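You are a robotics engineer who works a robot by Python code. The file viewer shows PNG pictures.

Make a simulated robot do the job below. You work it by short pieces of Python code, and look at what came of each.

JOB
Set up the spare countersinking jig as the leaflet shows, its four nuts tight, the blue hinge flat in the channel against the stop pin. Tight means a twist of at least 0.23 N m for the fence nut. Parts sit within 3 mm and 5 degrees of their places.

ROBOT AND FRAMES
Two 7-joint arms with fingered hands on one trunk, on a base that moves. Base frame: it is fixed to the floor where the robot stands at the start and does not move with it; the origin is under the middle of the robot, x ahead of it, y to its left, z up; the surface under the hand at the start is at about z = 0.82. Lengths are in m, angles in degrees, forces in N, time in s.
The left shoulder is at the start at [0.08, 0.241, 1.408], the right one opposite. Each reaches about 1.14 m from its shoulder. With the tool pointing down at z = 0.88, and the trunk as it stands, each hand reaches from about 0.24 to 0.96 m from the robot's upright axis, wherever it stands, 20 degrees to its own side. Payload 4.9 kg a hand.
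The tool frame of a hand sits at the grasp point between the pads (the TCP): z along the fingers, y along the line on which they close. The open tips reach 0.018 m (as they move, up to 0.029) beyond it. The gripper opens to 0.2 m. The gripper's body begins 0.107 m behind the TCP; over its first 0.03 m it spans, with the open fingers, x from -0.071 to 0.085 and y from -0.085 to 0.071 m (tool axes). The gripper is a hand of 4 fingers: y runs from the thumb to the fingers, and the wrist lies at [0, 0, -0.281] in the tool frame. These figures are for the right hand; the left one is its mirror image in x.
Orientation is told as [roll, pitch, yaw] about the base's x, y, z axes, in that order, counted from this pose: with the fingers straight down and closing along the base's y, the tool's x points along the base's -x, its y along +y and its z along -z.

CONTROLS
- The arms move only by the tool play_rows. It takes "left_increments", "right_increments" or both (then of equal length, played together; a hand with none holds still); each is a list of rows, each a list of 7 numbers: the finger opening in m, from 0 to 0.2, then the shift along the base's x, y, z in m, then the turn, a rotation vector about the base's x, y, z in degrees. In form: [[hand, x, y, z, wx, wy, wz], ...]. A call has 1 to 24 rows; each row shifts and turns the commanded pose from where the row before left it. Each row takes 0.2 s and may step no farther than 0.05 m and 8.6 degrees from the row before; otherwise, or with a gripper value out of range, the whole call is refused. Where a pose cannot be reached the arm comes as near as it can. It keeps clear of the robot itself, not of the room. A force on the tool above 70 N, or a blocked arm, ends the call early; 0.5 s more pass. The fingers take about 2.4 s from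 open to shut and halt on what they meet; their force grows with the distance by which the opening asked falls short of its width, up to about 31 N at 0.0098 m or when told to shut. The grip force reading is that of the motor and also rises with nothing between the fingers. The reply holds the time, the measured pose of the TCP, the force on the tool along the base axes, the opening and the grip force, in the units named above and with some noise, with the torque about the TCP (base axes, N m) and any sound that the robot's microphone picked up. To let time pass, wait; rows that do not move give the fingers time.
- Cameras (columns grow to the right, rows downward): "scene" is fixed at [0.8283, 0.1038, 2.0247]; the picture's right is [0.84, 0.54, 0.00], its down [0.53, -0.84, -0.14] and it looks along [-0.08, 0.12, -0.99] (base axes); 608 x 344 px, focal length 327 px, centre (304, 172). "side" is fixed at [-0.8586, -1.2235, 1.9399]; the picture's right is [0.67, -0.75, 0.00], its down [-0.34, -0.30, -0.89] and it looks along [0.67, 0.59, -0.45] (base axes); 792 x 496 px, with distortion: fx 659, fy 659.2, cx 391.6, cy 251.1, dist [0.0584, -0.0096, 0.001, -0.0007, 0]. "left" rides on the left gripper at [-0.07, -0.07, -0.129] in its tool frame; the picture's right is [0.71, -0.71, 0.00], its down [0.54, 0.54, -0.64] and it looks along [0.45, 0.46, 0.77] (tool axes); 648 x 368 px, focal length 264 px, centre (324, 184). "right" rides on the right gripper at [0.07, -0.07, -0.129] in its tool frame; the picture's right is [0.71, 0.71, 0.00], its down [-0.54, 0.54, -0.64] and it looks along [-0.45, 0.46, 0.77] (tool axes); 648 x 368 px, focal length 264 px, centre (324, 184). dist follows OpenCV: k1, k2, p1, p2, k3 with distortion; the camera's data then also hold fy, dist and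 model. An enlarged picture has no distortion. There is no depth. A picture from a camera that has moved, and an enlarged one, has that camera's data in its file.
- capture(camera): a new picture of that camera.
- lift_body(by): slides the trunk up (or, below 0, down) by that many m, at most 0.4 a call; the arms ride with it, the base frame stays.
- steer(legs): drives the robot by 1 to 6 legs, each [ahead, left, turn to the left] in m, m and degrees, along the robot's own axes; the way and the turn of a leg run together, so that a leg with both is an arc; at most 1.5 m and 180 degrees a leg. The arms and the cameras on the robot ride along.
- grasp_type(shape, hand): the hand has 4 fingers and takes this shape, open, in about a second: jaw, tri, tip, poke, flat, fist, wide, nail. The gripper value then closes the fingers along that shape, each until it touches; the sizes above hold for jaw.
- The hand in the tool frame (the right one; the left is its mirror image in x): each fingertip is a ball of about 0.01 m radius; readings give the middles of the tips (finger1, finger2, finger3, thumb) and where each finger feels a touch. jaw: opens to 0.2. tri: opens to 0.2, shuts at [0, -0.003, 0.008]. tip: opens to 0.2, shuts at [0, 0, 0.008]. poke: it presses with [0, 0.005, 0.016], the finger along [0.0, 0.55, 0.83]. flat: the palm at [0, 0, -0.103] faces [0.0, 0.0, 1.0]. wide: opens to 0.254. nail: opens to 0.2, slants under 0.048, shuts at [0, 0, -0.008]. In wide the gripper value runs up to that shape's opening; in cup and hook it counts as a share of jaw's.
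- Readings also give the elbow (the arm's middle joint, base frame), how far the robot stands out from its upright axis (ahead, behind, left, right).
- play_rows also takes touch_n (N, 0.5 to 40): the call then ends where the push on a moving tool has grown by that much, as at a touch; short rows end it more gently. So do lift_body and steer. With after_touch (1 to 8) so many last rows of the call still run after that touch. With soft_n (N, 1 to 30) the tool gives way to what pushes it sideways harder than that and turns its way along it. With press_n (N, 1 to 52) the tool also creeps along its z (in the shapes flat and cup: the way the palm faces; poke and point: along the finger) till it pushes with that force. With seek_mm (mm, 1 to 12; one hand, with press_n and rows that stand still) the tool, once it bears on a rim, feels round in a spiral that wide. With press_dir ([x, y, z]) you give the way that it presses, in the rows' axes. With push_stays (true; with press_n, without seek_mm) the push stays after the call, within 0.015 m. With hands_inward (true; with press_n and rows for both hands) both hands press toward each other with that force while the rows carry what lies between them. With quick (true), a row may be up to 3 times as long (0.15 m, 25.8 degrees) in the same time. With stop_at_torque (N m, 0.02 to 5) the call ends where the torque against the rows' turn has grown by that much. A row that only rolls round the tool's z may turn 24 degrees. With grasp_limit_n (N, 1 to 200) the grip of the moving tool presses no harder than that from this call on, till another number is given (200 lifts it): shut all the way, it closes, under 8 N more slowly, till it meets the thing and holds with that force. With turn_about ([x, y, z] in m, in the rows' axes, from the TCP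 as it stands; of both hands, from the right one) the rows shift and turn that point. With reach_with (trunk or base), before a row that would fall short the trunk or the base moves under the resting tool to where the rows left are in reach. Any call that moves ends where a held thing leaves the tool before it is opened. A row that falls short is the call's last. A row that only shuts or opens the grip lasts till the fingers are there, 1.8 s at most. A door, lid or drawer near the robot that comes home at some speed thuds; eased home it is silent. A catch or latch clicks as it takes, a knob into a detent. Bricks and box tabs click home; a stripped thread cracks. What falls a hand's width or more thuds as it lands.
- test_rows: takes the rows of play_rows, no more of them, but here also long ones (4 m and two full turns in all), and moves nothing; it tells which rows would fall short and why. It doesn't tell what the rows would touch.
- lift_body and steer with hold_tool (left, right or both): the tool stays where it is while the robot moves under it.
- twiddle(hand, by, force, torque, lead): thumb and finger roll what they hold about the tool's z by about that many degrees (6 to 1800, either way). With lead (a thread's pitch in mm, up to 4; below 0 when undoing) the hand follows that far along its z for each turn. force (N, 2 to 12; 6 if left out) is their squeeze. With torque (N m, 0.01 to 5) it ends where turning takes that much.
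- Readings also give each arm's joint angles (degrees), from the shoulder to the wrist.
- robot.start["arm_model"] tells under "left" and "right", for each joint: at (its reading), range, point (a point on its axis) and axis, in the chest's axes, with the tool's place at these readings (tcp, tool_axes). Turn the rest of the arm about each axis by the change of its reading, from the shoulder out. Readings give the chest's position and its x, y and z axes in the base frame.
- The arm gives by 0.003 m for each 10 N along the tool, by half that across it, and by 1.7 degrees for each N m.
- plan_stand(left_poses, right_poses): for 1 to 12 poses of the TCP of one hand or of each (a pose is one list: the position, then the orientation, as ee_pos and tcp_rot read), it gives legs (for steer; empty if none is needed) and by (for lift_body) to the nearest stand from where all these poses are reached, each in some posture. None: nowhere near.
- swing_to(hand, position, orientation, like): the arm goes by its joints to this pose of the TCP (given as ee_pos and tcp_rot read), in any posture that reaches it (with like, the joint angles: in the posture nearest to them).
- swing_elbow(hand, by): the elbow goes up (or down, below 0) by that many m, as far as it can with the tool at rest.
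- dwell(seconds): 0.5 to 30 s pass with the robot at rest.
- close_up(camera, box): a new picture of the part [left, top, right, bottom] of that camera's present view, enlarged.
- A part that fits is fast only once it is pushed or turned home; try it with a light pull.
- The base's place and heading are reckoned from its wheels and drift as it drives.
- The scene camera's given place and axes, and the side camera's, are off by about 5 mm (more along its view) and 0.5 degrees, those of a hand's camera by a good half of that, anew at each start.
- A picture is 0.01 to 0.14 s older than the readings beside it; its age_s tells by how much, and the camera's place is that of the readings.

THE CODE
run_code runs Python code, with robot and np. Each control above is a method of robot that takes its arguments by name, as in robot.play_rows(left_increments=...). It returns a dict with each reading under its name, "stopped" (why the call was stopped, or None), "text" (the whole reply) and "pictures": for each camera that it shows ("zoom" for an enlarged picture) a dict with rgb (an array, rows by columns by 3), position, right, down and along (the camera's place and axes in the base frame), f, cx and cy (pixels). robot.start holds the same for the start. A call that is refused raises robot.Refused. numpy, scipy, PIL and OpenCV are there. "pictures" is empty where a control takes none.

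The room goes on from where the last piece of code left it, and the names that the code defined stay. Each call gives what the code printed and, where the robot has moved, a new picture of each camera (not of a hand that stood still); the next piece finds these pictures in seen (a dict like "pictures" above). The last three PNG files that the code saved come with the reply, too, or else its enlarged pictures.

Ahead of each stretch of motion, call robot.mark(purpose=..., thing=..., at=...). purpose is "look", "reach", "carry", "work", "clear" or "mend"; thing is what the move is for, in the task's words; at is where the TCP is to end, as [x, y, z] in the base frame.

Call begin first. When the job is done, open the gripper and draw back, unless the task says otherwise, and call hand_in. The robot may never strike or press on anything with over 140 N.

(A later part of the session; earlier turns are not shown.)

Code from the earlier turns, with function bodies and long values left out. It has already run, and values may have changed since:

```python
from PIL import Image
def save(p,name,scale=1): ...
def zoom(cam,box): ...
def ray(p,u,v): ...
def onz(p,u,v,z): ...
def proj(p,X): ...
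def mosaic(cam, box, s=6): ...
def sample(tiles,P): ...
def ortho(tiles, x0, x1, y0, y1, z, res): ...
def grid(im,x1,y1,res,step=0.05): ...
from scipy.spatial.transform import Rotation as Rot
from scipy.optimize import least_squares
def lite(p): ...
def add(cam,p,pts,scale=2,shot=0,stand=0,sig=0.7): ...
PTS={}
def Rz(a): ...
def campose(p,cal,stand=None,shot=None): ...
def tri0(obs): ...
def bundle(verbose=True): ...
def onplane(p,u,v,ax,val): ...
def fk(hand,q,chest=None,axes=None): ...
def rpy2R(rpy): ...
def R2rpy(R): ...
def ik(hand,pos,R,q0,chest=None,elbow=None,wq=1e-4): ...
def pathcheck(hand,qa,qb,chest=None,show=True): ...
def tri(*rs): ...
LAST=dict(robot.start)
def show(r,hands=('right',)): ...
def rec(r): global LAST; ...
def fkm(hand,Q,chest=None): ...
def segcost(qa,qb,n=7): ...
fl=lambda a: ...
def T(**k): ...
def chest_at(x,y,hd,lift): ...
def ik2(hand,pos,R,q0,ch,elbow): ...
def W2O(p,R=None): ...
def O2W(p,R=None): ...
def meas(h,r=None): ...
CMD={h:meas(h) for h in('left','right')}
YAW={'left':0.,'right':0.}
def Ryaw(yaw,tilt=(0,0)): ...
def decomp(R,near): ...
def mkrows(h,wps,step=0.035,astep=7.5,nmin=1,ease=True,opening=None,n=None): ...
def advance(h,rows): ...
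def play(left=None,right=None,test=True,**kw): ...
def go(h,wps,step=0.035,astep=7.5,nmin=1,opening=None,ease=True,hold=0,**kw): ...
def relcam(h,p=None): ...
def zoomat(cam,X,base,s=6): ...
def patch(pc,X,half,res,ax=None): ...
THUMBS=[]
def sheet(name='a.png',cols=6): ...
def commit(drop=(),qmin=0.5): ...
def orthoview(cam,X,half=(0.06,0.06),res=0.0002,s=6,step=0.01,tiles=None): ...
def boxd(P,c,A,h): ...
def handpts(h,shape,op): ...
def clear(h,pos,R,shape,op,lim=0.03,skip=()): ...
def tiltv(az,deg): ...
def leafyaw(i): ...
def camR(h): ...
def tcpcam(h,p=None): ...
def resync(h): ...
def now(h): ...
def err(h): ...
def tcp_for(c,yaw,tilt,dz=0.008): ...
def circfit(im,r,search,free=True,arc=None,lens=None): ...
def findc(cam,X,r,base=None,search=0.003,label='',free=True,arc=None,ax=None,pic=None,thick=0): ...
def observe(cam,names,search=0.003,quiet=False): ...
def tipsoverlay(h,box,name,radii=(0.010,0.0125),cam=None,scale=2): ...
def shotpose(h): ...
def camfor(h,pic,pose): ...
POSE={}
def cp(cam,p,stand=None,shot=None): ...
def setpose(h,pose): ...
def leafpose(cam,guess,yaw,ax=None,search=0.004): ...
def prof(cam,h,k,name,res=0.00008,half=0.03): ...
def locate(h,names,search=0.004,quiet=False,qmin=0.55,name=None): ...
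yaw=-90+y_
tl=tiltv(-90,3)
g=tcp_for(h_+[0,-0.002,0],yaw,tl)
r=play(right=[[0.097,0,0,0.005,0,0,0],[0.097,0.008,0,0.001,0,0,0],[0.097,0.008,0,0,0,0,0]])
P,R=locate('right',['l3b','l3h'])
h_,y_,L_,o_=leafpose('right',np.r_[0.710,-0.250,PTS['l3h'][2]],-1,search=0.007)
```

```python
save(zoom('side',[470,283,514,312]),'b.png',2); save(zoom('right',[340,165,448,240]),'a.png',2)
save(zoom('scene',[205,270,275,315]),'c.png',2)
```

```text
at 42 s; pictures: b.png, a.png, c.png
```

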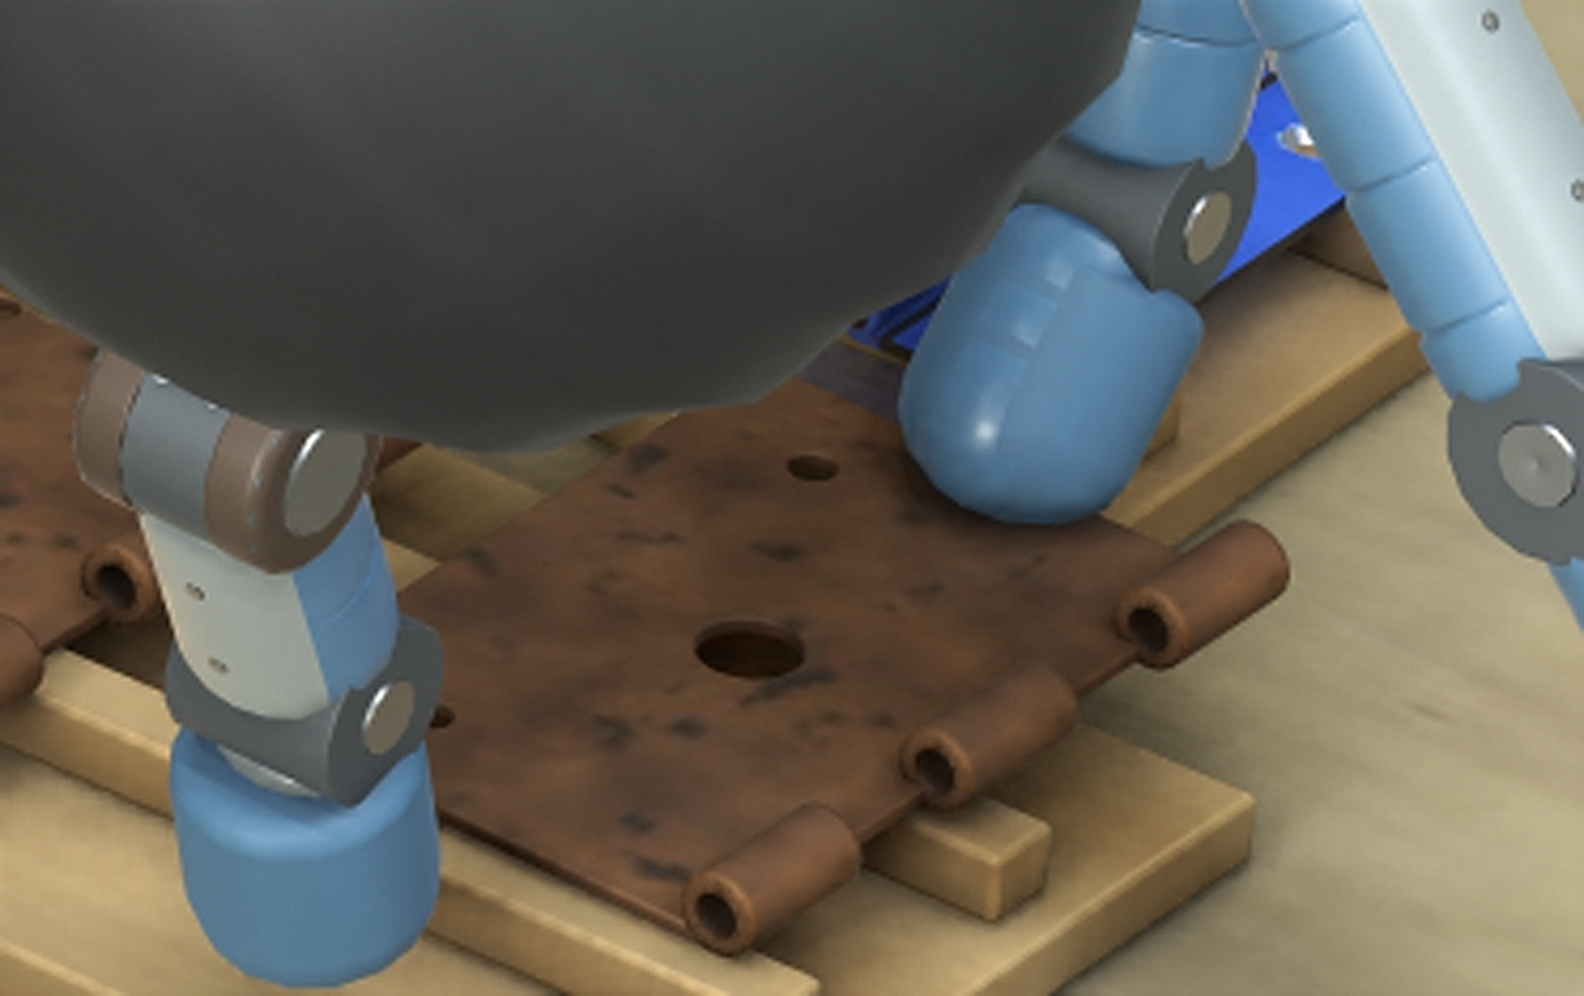

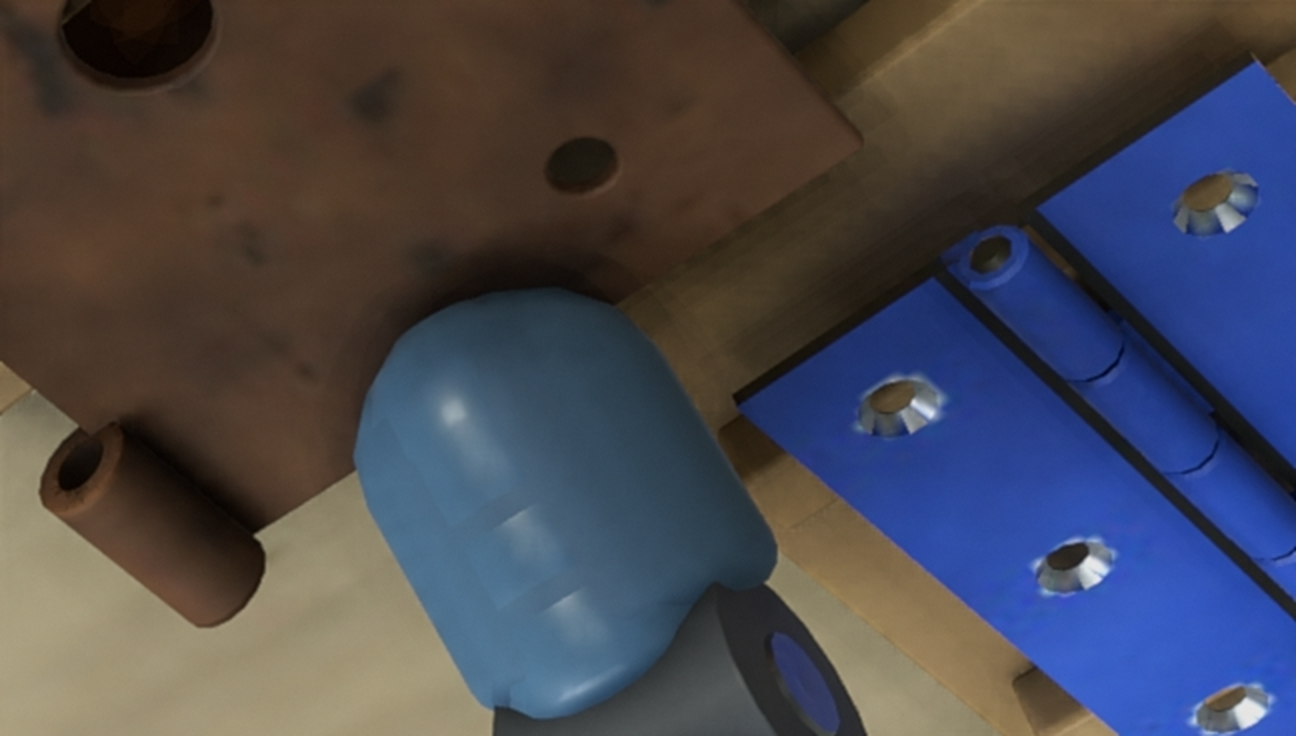

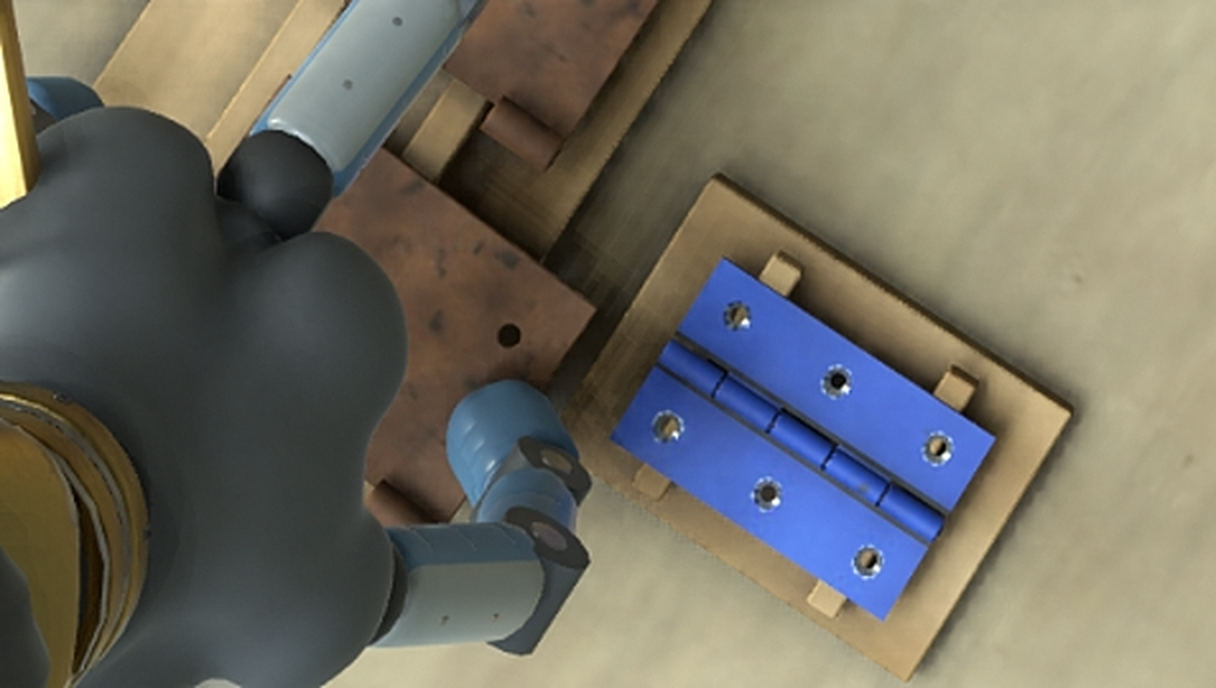

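```python
CMD['right']=W2O(P,R)
g=P.copy(); g[2]=0.8540
robot.mark(purpose='mend',thing='hinge leaf (nails under both ends)',at=fl(W2O(g)))
rows=mkrows('right',[(g,-91.0,tiltv(-90,3),0.085)],nmin=2)+[[0.060,0,0,0,0,0,0]]*3
r=play(right=rows,grasp_limit_n=8); show(r)
save(zoom('side',[462,282,532,327]),'b.png',1.5)
```

```text
t 44.1 stopped: None
  right pos [0.7045, -0.2538, 0.854] rot [0.1, 2.9, -91.6] F [0.1, -0.4, 2.9] T [0.01, 0.16, 0.0] open 0.0729 grip 8.2
   q [32.9, 42.0, -96.0, 93.9, 44.1, -87.2, 31.8] elbow [0.3315, -0.4527, 1.1746] chest [0.2463, 0.0484, 1.5085]
   tips [[0.1254, -0.0009, 0.0028], [-0.0001, 0.0422, 0.007], [-0.125, -0.0002, 0.0019], [0.0, -0.0442, 0.0068]]
   > left_mean force: [0.04, -0.12, 0.02]
   > right_mean force: [1.02, 0.14, 2.72]
   > right_touch: [-, [-0.0004, 0.0429, 0.0167], -, [-0.0011, -0.0448, 0.0163]]
   > right joints allow a turn about the tool's z of: [170.0, -230.0]
at 44 s; pictures: scene, right, side, b.png
```

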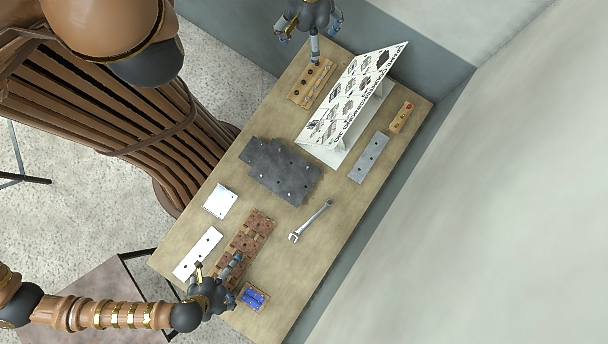

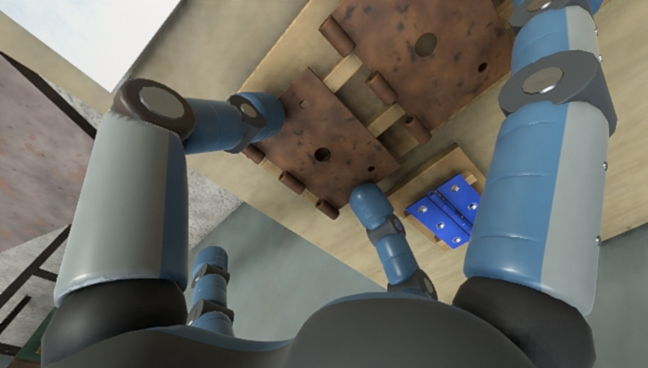

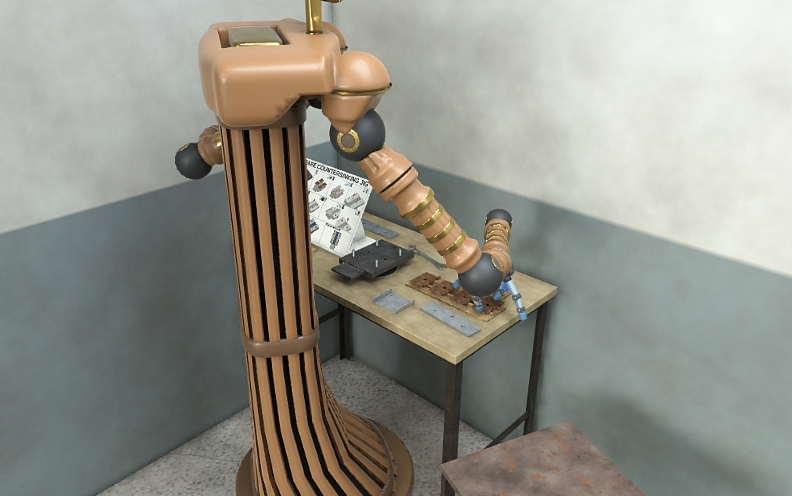

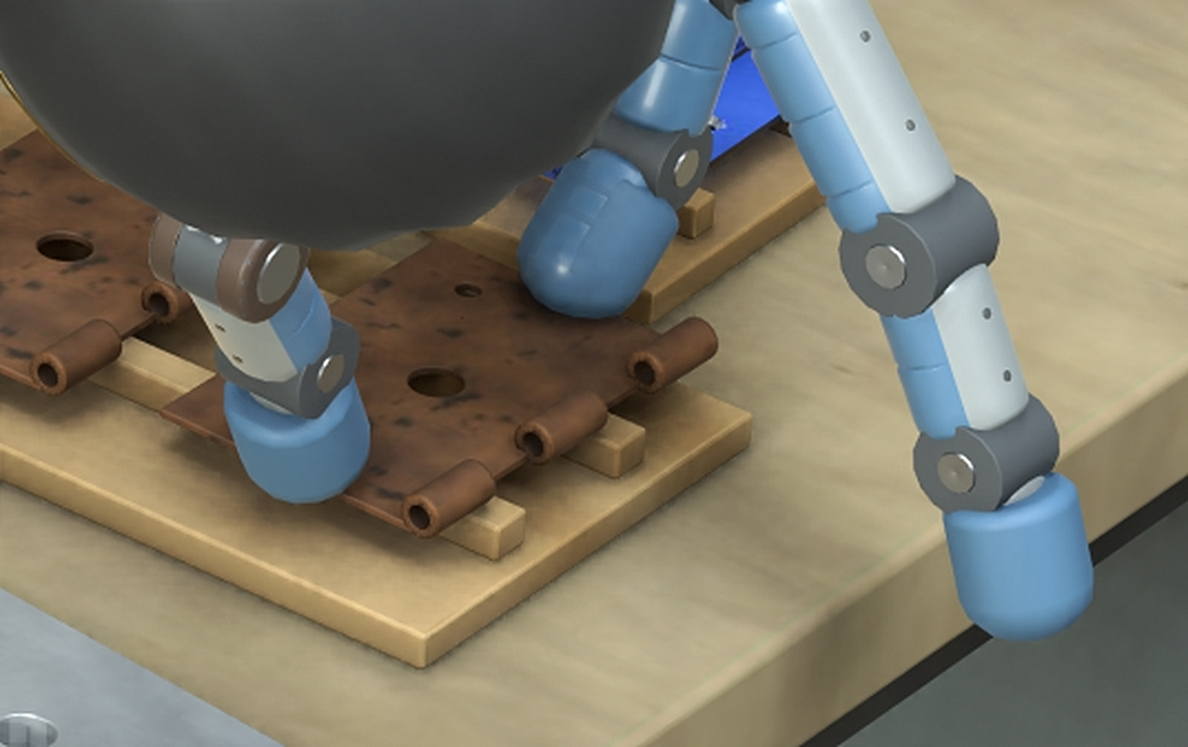

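```python
robot.mark(purpose='carry',thing='hinge leaf',at=fl(W2O(PTS['sFR'])))
r=play(right=[[0.06,0,0,dz,0,0,0] for dz in(0.003,0.006,0.008,0.005,0,0)]); show(r)
save(zoom('side',[462,275,532,320]),'b.png',1.5); save(zoom('right',[230,60,430,240]),'a.png',2)
```

```text
t 45.4 stopped: None
  right pos [0.7036, -0.2547, 0.8743] rot [0.3, 2.8, -91.7] F [-0.7, 0.7, -1.5] T [-0.04, 0.01, 0.0] open 0.0719 grip 8.0
   q [33.5, 42.6, -95.3, 96.6, 44.7, -89.4, 32.6] elbow [0.3313, -0.4559, 1.1775] chest [0.2465, 0.0481, 1.5084]
   tips [[0.1204, 0.0003, 0.0054], [-0.0006, 0.0411, 0.0066], [-0.1144, 0.0007, 0.0061], [0.0, -0.0446, 0.0063]]
   > left_mean force: [-0.21, -0.19, -0.06]
   > right_mean force: [0.39, 0.13, -0.65]
   > right_touch: [-, [0.0009, 0.0414, 0.0166], -, [-0.0047, -0.0471, 0.0178]]
   > right joints allow a turn about the tool's z of: [170.0, -230.0]
at 45 s; pictures: scene, right, side, b.png, a.png
```

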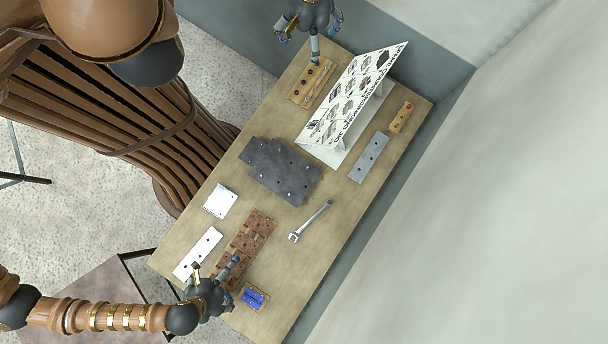

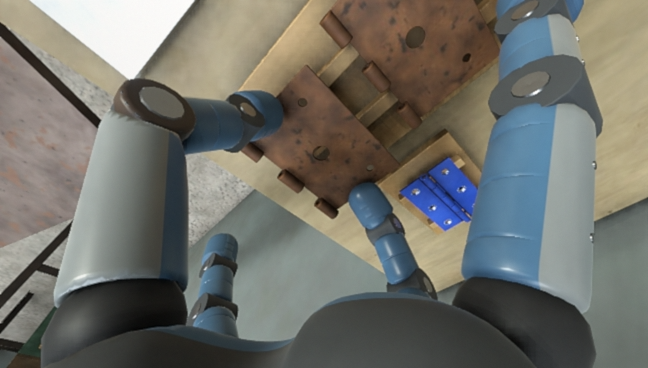

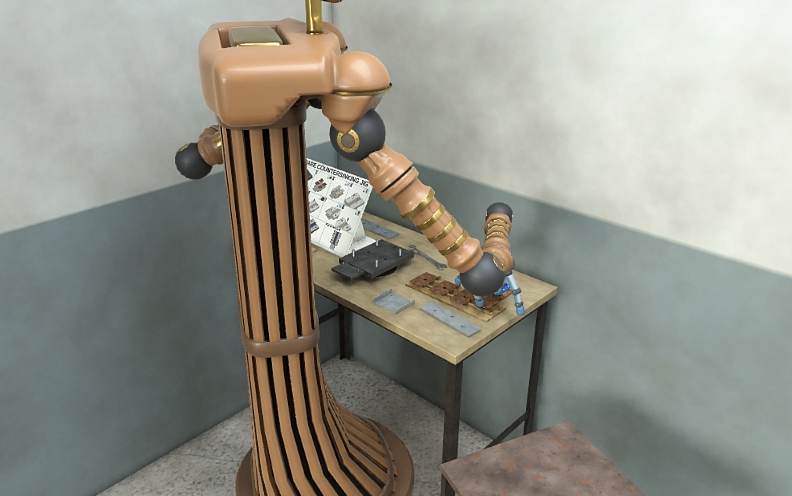

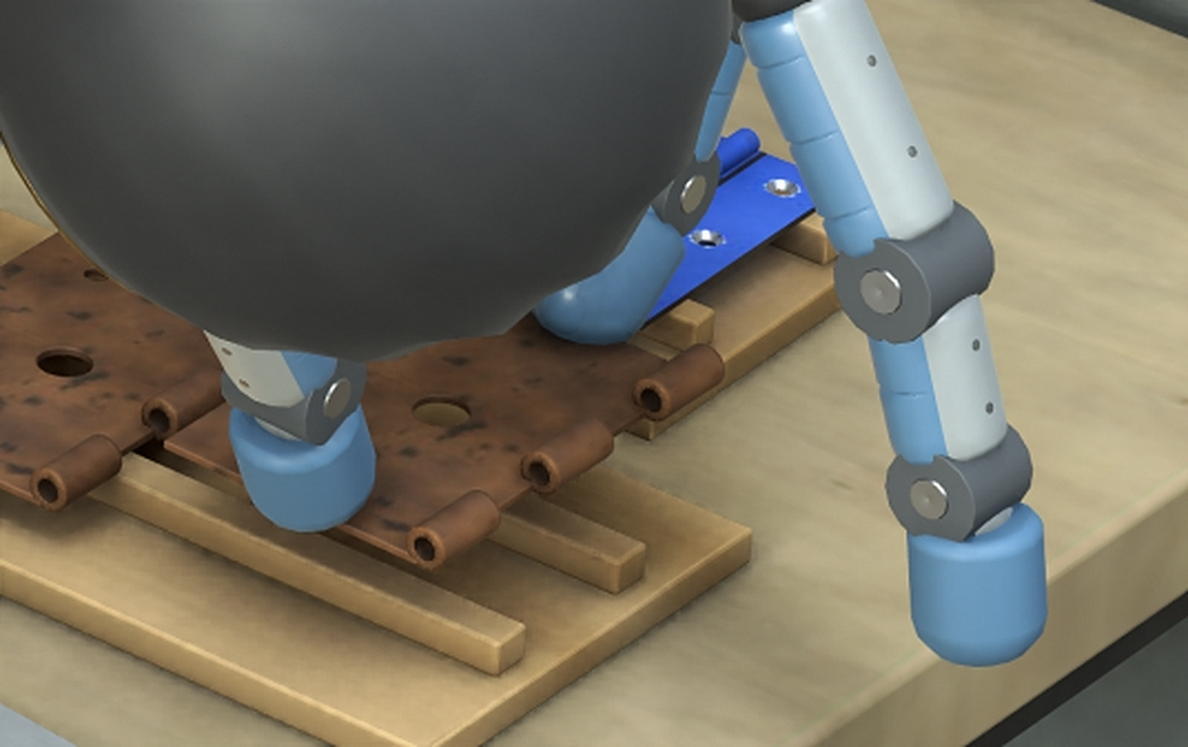

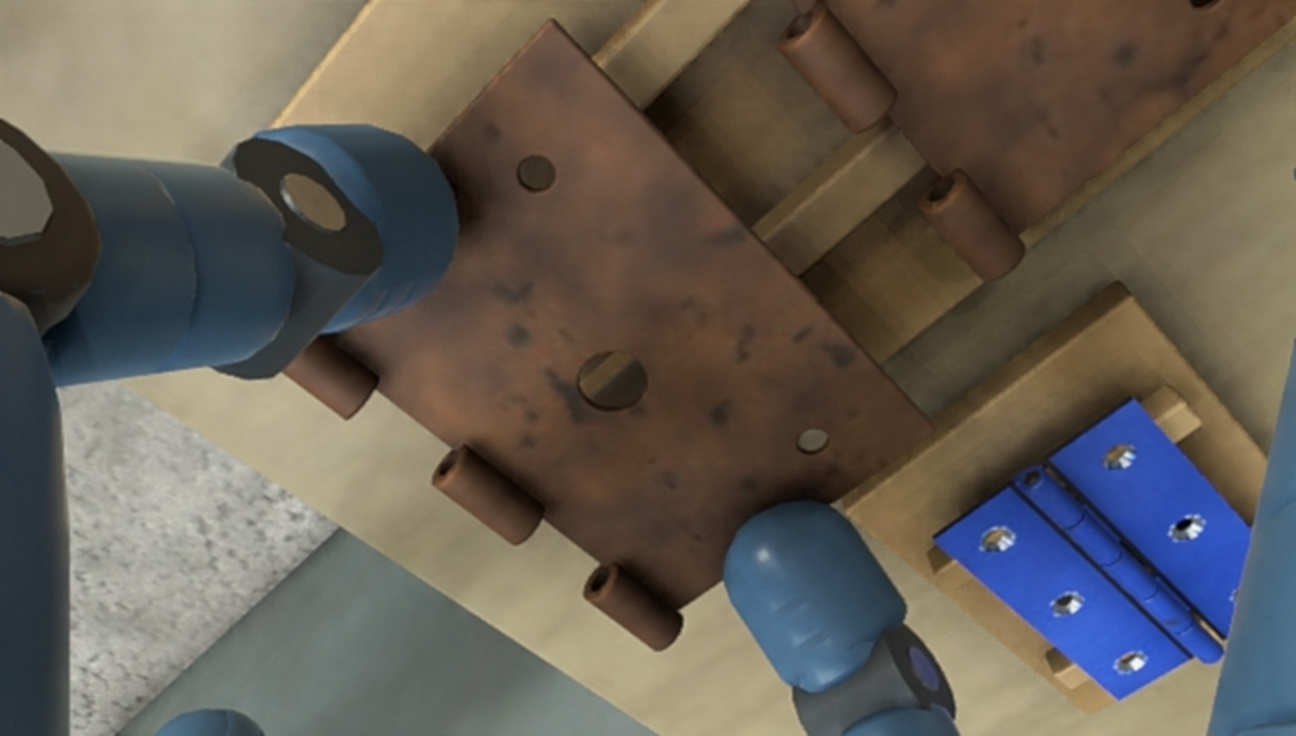

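```python
JC=(PTS['sNL']+PTS['sNR']+PTS['sFL']+PTS['sFR'])/4
JY=np.degrees(np.arctan2(*((PTS['sFL']+PTS['sFR']-PTS['sNL']-PTS['sNR'])[1::-1]))); print(JC,JY)
resync('right')
S=PTS['sFR']
r=go('right',[((0.708,-0.215,0.93),None,None),((0.733,0.08,0.96),None,None),(S+[0,0,0.062],-90+JY,tiltv(-90,2))],step=0.035); show(r)
```

```text
[0.6816 0.2142 0.8903] -1.7192164556349872
t 48.8 stopped: None
  right pos [0.7438, 0.1555, 0.9505] rot [0.0, 1.8, -92.2] F [0.2, 0.3, -1.1] T [-0.01, 0.0, -0.02] open 0.0717 grip 8.1
   q [-24.9, 49.4, -74.4, 79.8, 47.9, -93.1, 65.4] elbow [0.525, -0.2095, 1.2272] chest [0.2481, 0.0496, 1.5082]
   tips [[0.1204, 0.0003, 0.0054], [-0.0002, 0.0396, 0.007], [-0.1144, 0.0007, 0.0061], [0.0, -0.0446, 0.0063]]
   > right_touch: [-, [0.0007, 0.0405, 0.0155], -, [-0.0041, -0.0468, 0.0182]]
   > right joints allow a turn about the tool's z of: [120.0, -250.0]
at 49 s; pictures: scene, right, side
```

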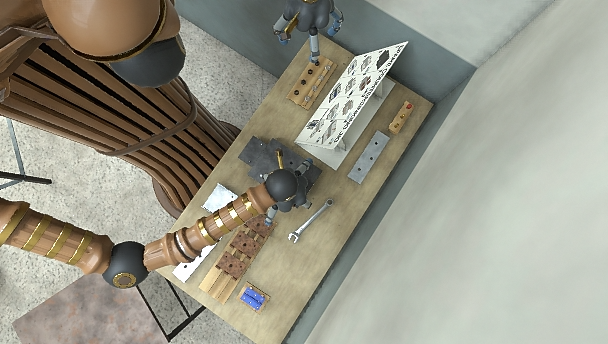

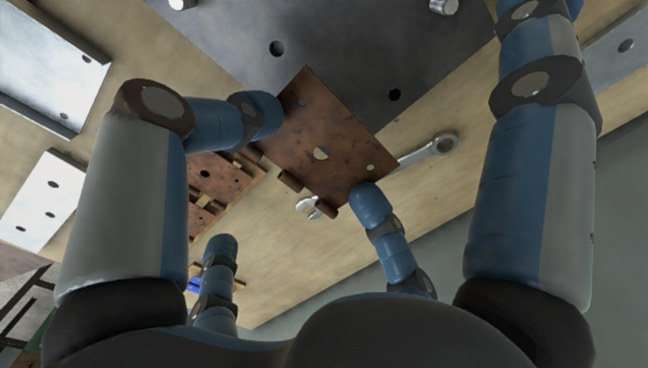

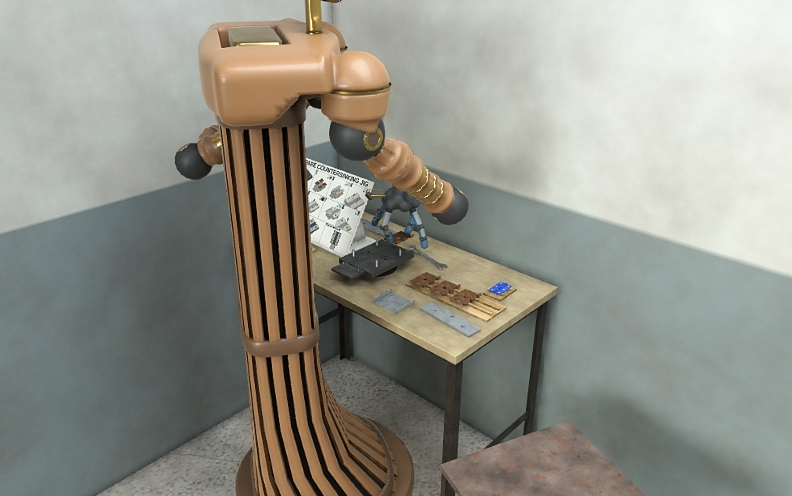

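```python
P,R=locate('right',['hR','hS','sFL','l2h','b1','b2'],search=0.004)
LEAF={'h':((0,0,0),0.0056),'a':((-0.032,0.016,0),0.0026),'b':((0.032,0.016,0),0.0026)}
def partpose(h,model,X0,R0_,thick,search=0.004,zsig=0.001,tsig=2.0,side=(),sidesearch=0.003,iters=2,arc=None):
    """pose (world) of a held flat part from its holes; X0,R0_ = prior (height and tilt are held softly)"""
    base=robot.capture(camera=h)['pictures'][h]; X,Rr=np.array(X0,float),R0_.copy(); pics={}
    bs=robot.capture(camera='side')['pictures']['side'] if side else None
    for it in range(iters):
        F=[]; nT=len(THUMBS)
        for cam,keys in((h,list(model)),('side',side)):
            for k in keys:
                d,rr=model[k]; f=findc(cam,X+Rr@d,rr,base if cam==h else bs,(search if cam==h else sidesearch) if it==0 else 0.001,k,thick=thick if cam==h else 0,ax=(Rr[:,0],Rr[:,1]),pic=pics.get((cam,k)),arc=arc)
                if f is None: continue
                pics[(cam,k)]=f['pic']
                if f['q']>0.45: F.append((np.array(d),f))
        def res(x):
            Rx=Rot.from_rotvec(x[3:]).as_matrix()@R0_; r=[[x[:3]@R0_[:,2]/zsig],x[3:5]/np.radians(tsig),x[:3]/0.02,[x[5]/0.2]]
            for d,f in F:
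                Y=X0+x[:3]+Rx@d; s=(0.00012 if f['cam']==h else 0.0004)*f['pc']['f']/np.linalg.norm(Y-f['pc']['position']); r.append((proj(f['pc'],Y)-f['uv'])/s)
            return np.concatenate(r)
        so=least_squares(res,np.zeros(6),loss='soft_l1',f_scale=2,x_scale=0.001); X=X0+so.x[:3]; Rr=Rot.from_rotvec(so.x[3:]).as_matrix()@R0_
        if it<iters-1: del THUMBS[nT:]
    sd=np.sqrt(np.diag(np.linalg.inv(so.jac.T@so.jac)))
    print('part',X,'rpy',Rot.from_matrix(Rr).as_euler('xyz',degrees=True).round(2),'sd',(sd[:3]*1000).round(2),np.degrees(sd[3:]).round(2),'res',so.fun[7:].round(1))
    return X,Rr
RLT=np.array([[0,1.,0],[1,0,0],[0,0,-1]])   # leaf axes in the tool frame (columns), pinch at yaw -90
X0=P+R@np.array([0.002,-0.002,0.016]); X,RL=partpose('right',LEAF,X0,R@RLT,0.0017,side=('h',))
print('in tool',R.T@(X-P),Rot.from_matrix(RLT.T@R.T@RL).as_rotvec(degrees=True)); sheet()
```

```text
locate [('hR', 0.9), ('hS', 0.67), ('sFL', 0.76), ('b1', 0.88), ('b2', 0.83)] P [0.7395 0.1568 0.9526] -cmd [-0.14  2.49  0.27] shot [-0.99 -0.43  1.14] sd [0.24 0.18 0.25] res [ 0.   0.7 -1.1 -0.2  0.7 -0.6 -0.1  0.1  0.2  0.1]
part [0.7368 0.159  0.9352] rpy [-0.07 -0.91 -3.  ] sd [0.19 0.17 0.39] [1.04 0.53 0.2 ] res [-0.3 -0.5  0.1  0.3  0.1  0.1  0.2 -0.9]
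in tool [ 0.0015 -0.0028  0.0174] [-1.9848 -1.017  -1.2832]
at 49 s; pictures: a.png
```

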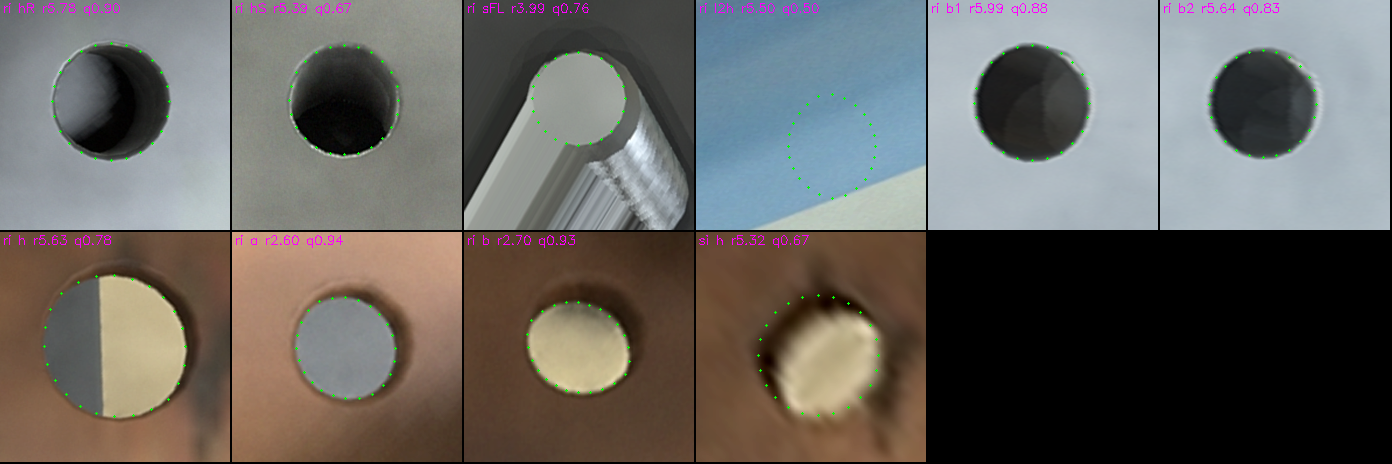

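```python
commit(drop=['l2h']); sol=bundle(); P,R=shotpose('right'); POSE['right']=(LAST['t'],(P,R))
X,RL=partpose('right',LEAF,P+R@np.array([0.0015,-0.0028,0.017]),R@RLT,0.0017,side=('h',)); THUMBS.clear()
CMD['right']=W2O(P,R); HELD={}
def sethold(h,X,Rp):
    P,R=POSE[h][1]; HELD[h]=(R.T@(X-P),R.T@Rp)
def wp(h,X,Rp,near=None):
    d,Q=HELD[h]; R=Rp@Q.T; y,t=decomp(R,YAW[h] if near is None else near); return (np.asarray(X)-R@d,y,tuple(t))
def held(h):
    P,R=POSE[h][1]; d,Q=HELD[h]; return P+R@d,R@Q
def Rpart(yaw,az=0,deg=0):
    t=tiltv(az,deg); return Rot.from_rotvec(np.radians([t[0],t[1],0])).as_matrix()@Rz(np.radians(yaw))
sethold('right',X,RL); S=PTS['sFR']; print(S)
r=go('right',[wp('right',S+[0,0,0.02],Rpart(JY,-90+JY,1)),wp('right',S+[0,0,0.0055],Rpart(JY,-90+JY,2))],step=0.02); show(r)
P,R=locate('right',['hR','hS','hL','sFL','sNR','b1','b2'],search=0.003)
X,RL=partpose('right',LEAF,*held('right'),0.0017,side=('h',),search=0.002); print('hole - stud',(X-S)*1000,held('right')[0]-X); sheet()
save(zoom('right',[270,120,378,181]),'b.png',1.5); save(zoom('side',[380,232,430,265]),'c.png',1.3)
```

```text
rms 0.26620406204896707 bad []
scene [ 0.89 -1.31 -9.06] [0.272 0.21  0.331]
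side [-0.99 -0.73 -3.55] [ 0.059  0.123 -0.123]
left [ 0.76 -1.51  1.65] [ 0.127 -0.029  0.018]
right [ 1.22 -0.24 -0.08] [ 0.073 -0.215  0.081]
stand 1 [-2.1306 -4.9141] 0.5442676377922359
{'plate': np.float64(0.8647), 'stud': np.float64(0.8897), 'leaf': np.float64(0.8366), 'bar': np.float64(0.8285), 'nut': np.float64(0.8345), 'wash': np.float64(0.8361), 'hinge': np.float64(0.8364), 'table': np.float64(0.8189), 'pin': np.float64(0.8719), 'ext': np.float64(0.862), 'rack': np.float64(0.8255), 'q': np.float64(0.8261), 'tray': np.float64(0.8206)}
part [0.7374 0.1591 0.9344] rpy [-0.14 -0.97 -3.02] sd [0.18 0.16 0.36] [1.05 0.52 0.2 ] res [-0.2 -0.5  0.   0.3  0.1  0.1  0.1 -0.5]
[0.7401 0.1545 0.8897]
t 50.0 stopped: None
  right pos [0.7456, 0.1513, 0.914] rot [-1.1, 4.2, -91.2] F [0.1, 0.6, -0.4] T [0.03, 0.0, 0.0] open 0.0717 grip 8.4
   q [-24.2, 47.0, -74.3, 76.2, 47.6, -88.5, 60.7] elbow [0.5133, -0.2132, 1.2123] chest [0.2483, 0.05, 1.5082]
   tips [[0.1204, 0.0003, 0.0054], [-0.0002, 0.0396, 0.007], [-0.1144, 0.0007, 0.0061], [0.0, -0.0446, 0.0063]]
   > right_touch: [-, [0.0004, 0.041, 0.0164], -, [-0.0056, -0.0471, 0.0175]]
   > right joints allow a turn about the tool's z of: [130.0, -240.0]
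locate [('hR', 0.9), ('hS', 0.69), ('sFL', 0.69), ('b1', 0.89), ('b2', 0.82)] P [0.7435 0.1521 0.9129] -cmd [0.46 0.12 0.37] shot [ 0.74 -0.77 -1.37] sd [0.21 0.17 0.21] res [-0.3 -0.  -0.2  0.2  0.3  0.   0.1 -0.   0.1 -0.3]
part [0.7405 0.1546 0.8956] rpy [ 1.89 -0.15 -1.96] sd [0.18 0.14 0.36] [0.99 0.53 0.2 ] res [ 0.8 -0.1 -0.3 -0.  -0.4  0.1 -0.2 -0.1]
hole - stud [0.4064 0.1348 5.8733] [0. 0. 0.]
at 50 s; pictures: scene, right, side, a.png, b.png, c.png
```

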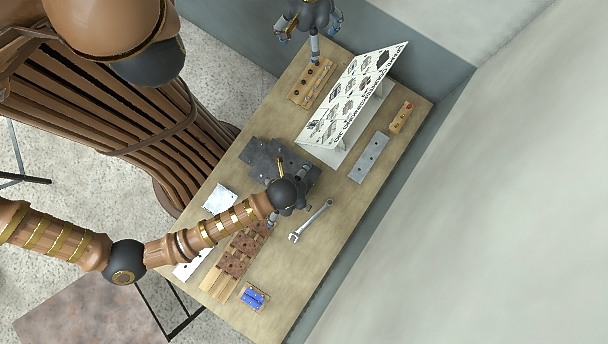

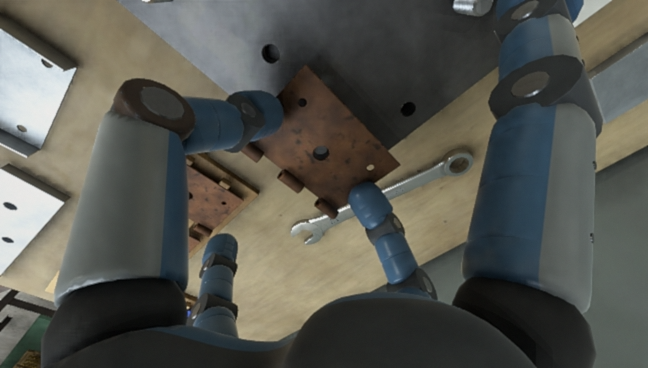

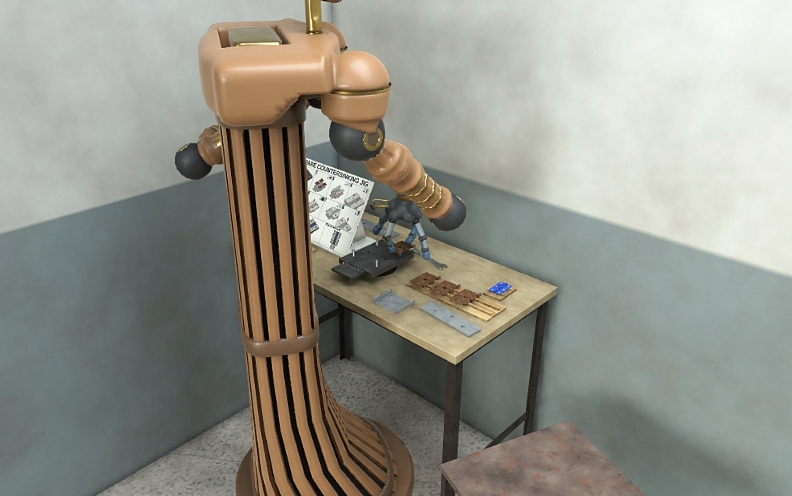

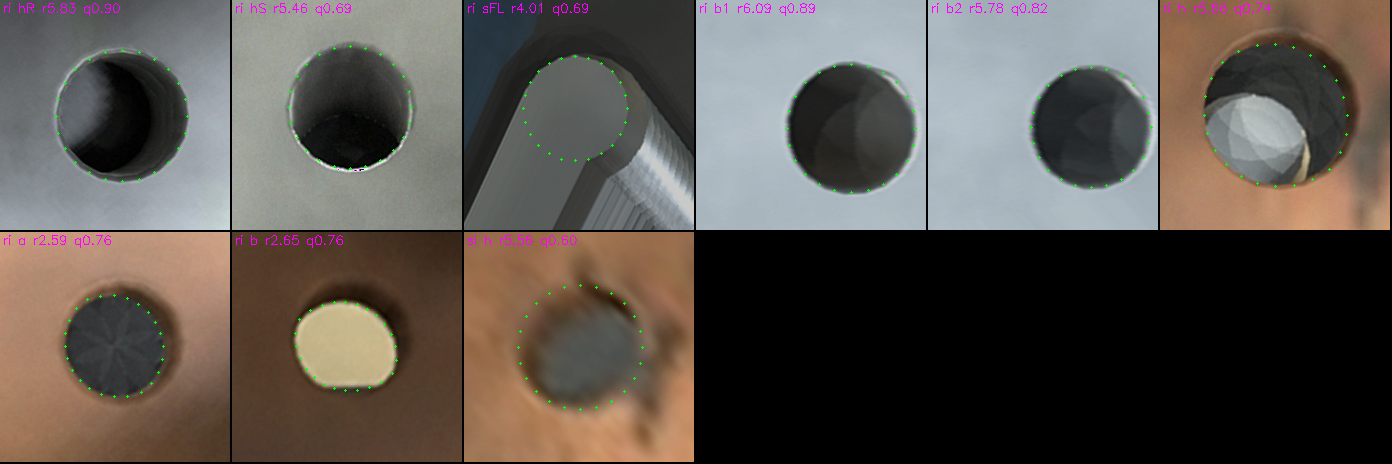

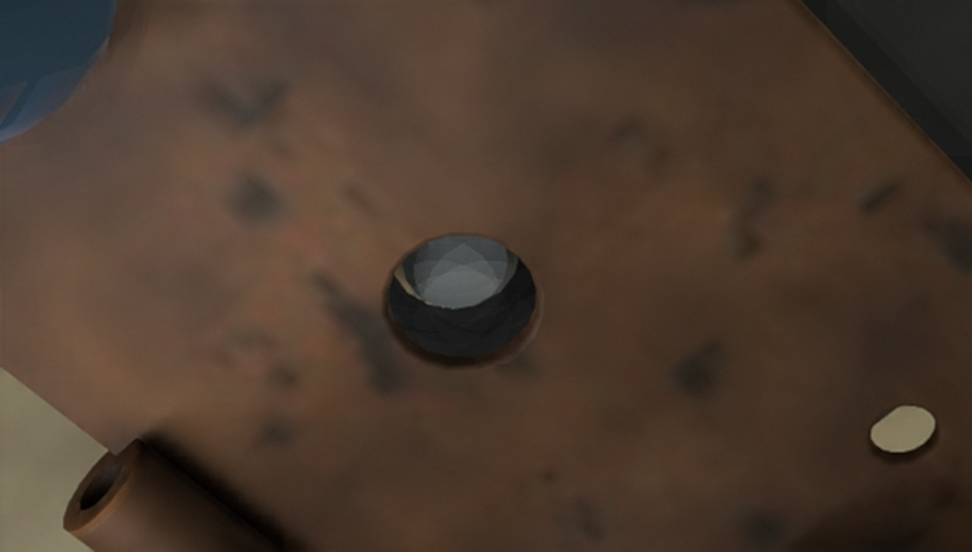

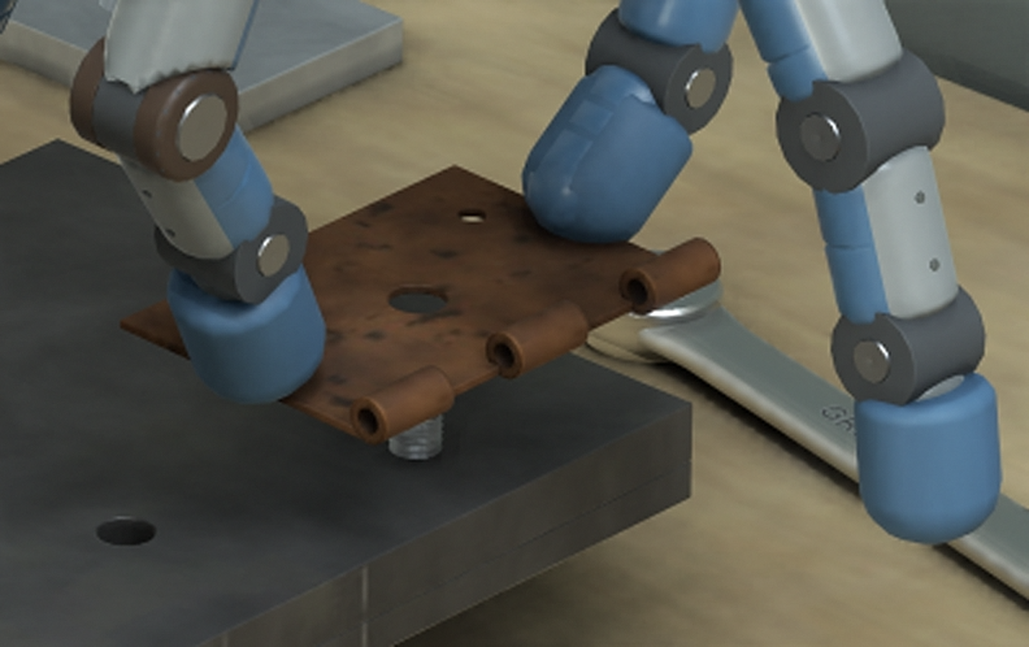

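```python
commit(); CMD['right']=W2O(P,R); sethold('right',X,RL)
W=[wp('right',S+[0,0,0.002],Rpart(JY,-90+JY,2)),wp('right',S+[0,0,-0.005],Rpart(JY,-90+JY,3.5)),wp('right',S+[0,0,-0.018],Rpart(JY,-90+JY,9))]
r=go('right',W,step=0.003,astep=1.5,touch_n=4,ease=False); show(r)
P,R=locate('right',['hR','hS','b1','b2'],search=0.003); X=held('right')[0]; print('hole - stud',(X-S)*1000); THUMBS.clear(); commit()
save(zoom('side',[375,232,435,272]),'c.png',1.3)
```

```text
t 52.2 stopped: None
  right pos [0.7463, 0.1476, 0.8889] rot [-1.0, 11.3, -90.7] F [-0.1, -0.5, -0.9] T [0.01, -0.01, 0.0] open 0.0712 grip 8.1
   q [-19.6, 43.4, -74.7, 76.8, 48.5, -81.5, 55.7] elbow [0.4909, -0.2354, 1.1928] chest [0.248, 0.0496, 1.5086]
   tips [[0.1204, 0.0003, 0.0054], [-0.0002, 0.0396, 0.007], [-0.1144, 0.0007, 0.0061], [0.0, -0.0446, 0.0063]]
   > right_touch: [-, [0.0003, 0.0418, 0.0164], -, [-0.0055, -0.0465, 0.0174]]
   > right joints allow a turn about the tool's z of: [130.0, -240.0]
locate [('hS', 0.67)] P [0.7436 0.1494 0.8894] -cmd [ 0.43 -0.48  0.81] shot [ 0.66 -0.24  0.35] sd [0.52 0.25 0.81] res [0.1 0.1]
hole - stud [  0.4687  -0.4491 -17.1851]
at 52 s; pictures: scene, right, side, c.png
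```

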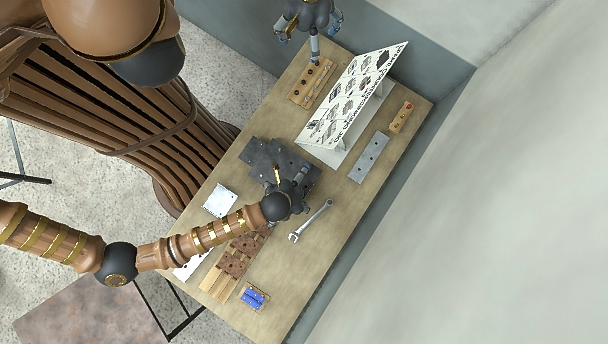

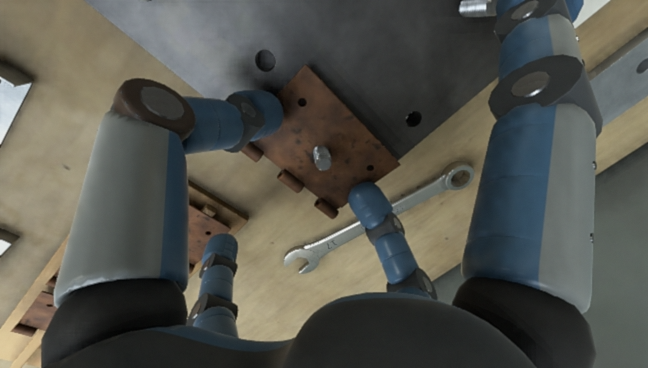

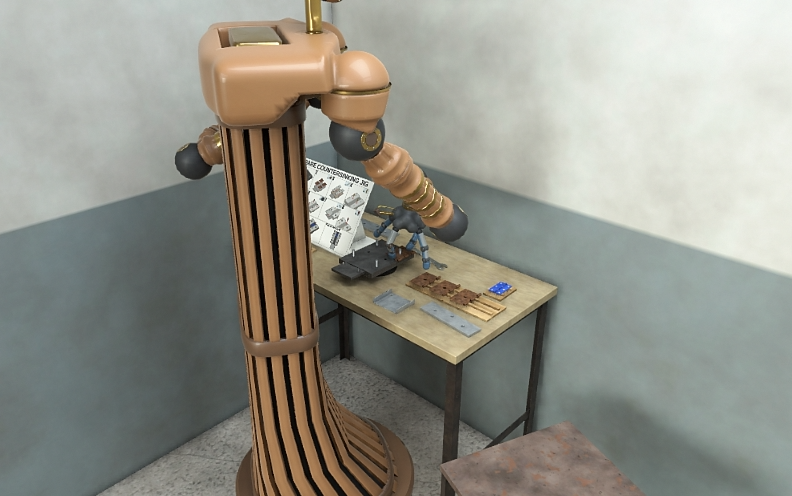

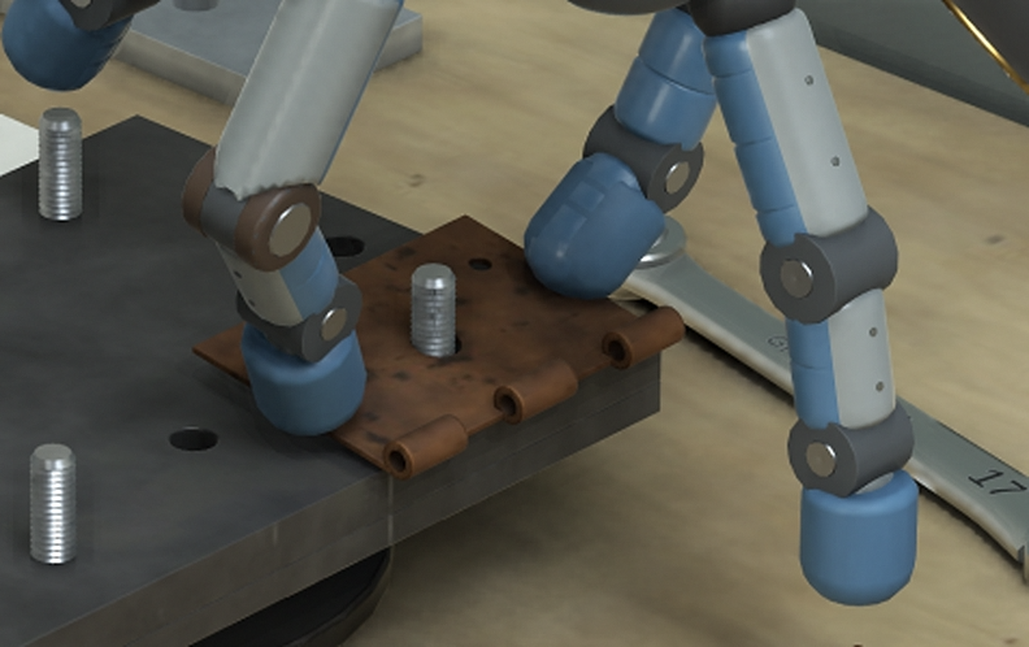

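```python
robot.mark(purpose='clear',thing='hinge leaf',at=fl(CMD['right'][0]))
r=play(right=[[o,0,0,0,0,0,0] for o in(0.078,0.086,0.094,0.102,0.102)]); show(r)
P,R=locate('right',['hR','hS'],search=0.003); commit()
h_,y_,L_,o_=leafpose('right',S-[0,0,0.023],JY,search=0.004); print(h_-S,y_-JY,L_); sheet()
save(zoom('side',[375,232,435,272]),'c.png',1.3)
```

```text
t 55.0 stopped: None
  right pos [0.7461, 0.1478, 0.8888] rot [-1.0, 11.2, -90.7] F [-1.1, -0.5, 0.5] T [0.03, -0.04, 0.04] open 0.101 grip 0.1
   q [-19.6, 43.4, -74.7, 76.9, 48.5, -81.6, 55.8] elbow [0.4927, -0.236, 1.1919] chest [0.248, 0.0498, 1.5086]
   tips [[0.1457, 0.0, -0.0128], [0.0005, 0.0596, 0.0084], [-0.1467, -0.001, -0.014], [-0.0001, -0.0604, 0.0073]]
   > left_mean force: [0.02, 0.12, 0.01]
   > right_mean force: [-2.03, -0.04, -0.31]
   > right joints allow a turn about the tool's z of: [130.0, -240.0]
locate [('hS', 0.72)] P [0.7433 0.1495 0.8893] -cmd [ 0.17 -0.32  0.69] shot [ 0.61 -0.28  0.32] sd [0.52 0.25 0.81] res [0.  0.1]
[ 0.0005 -0.     -0.023 ] 2.3719191724378885 0.06416277873038388
at 55 s; pictures: scene, right, side, a.png, c.png
```

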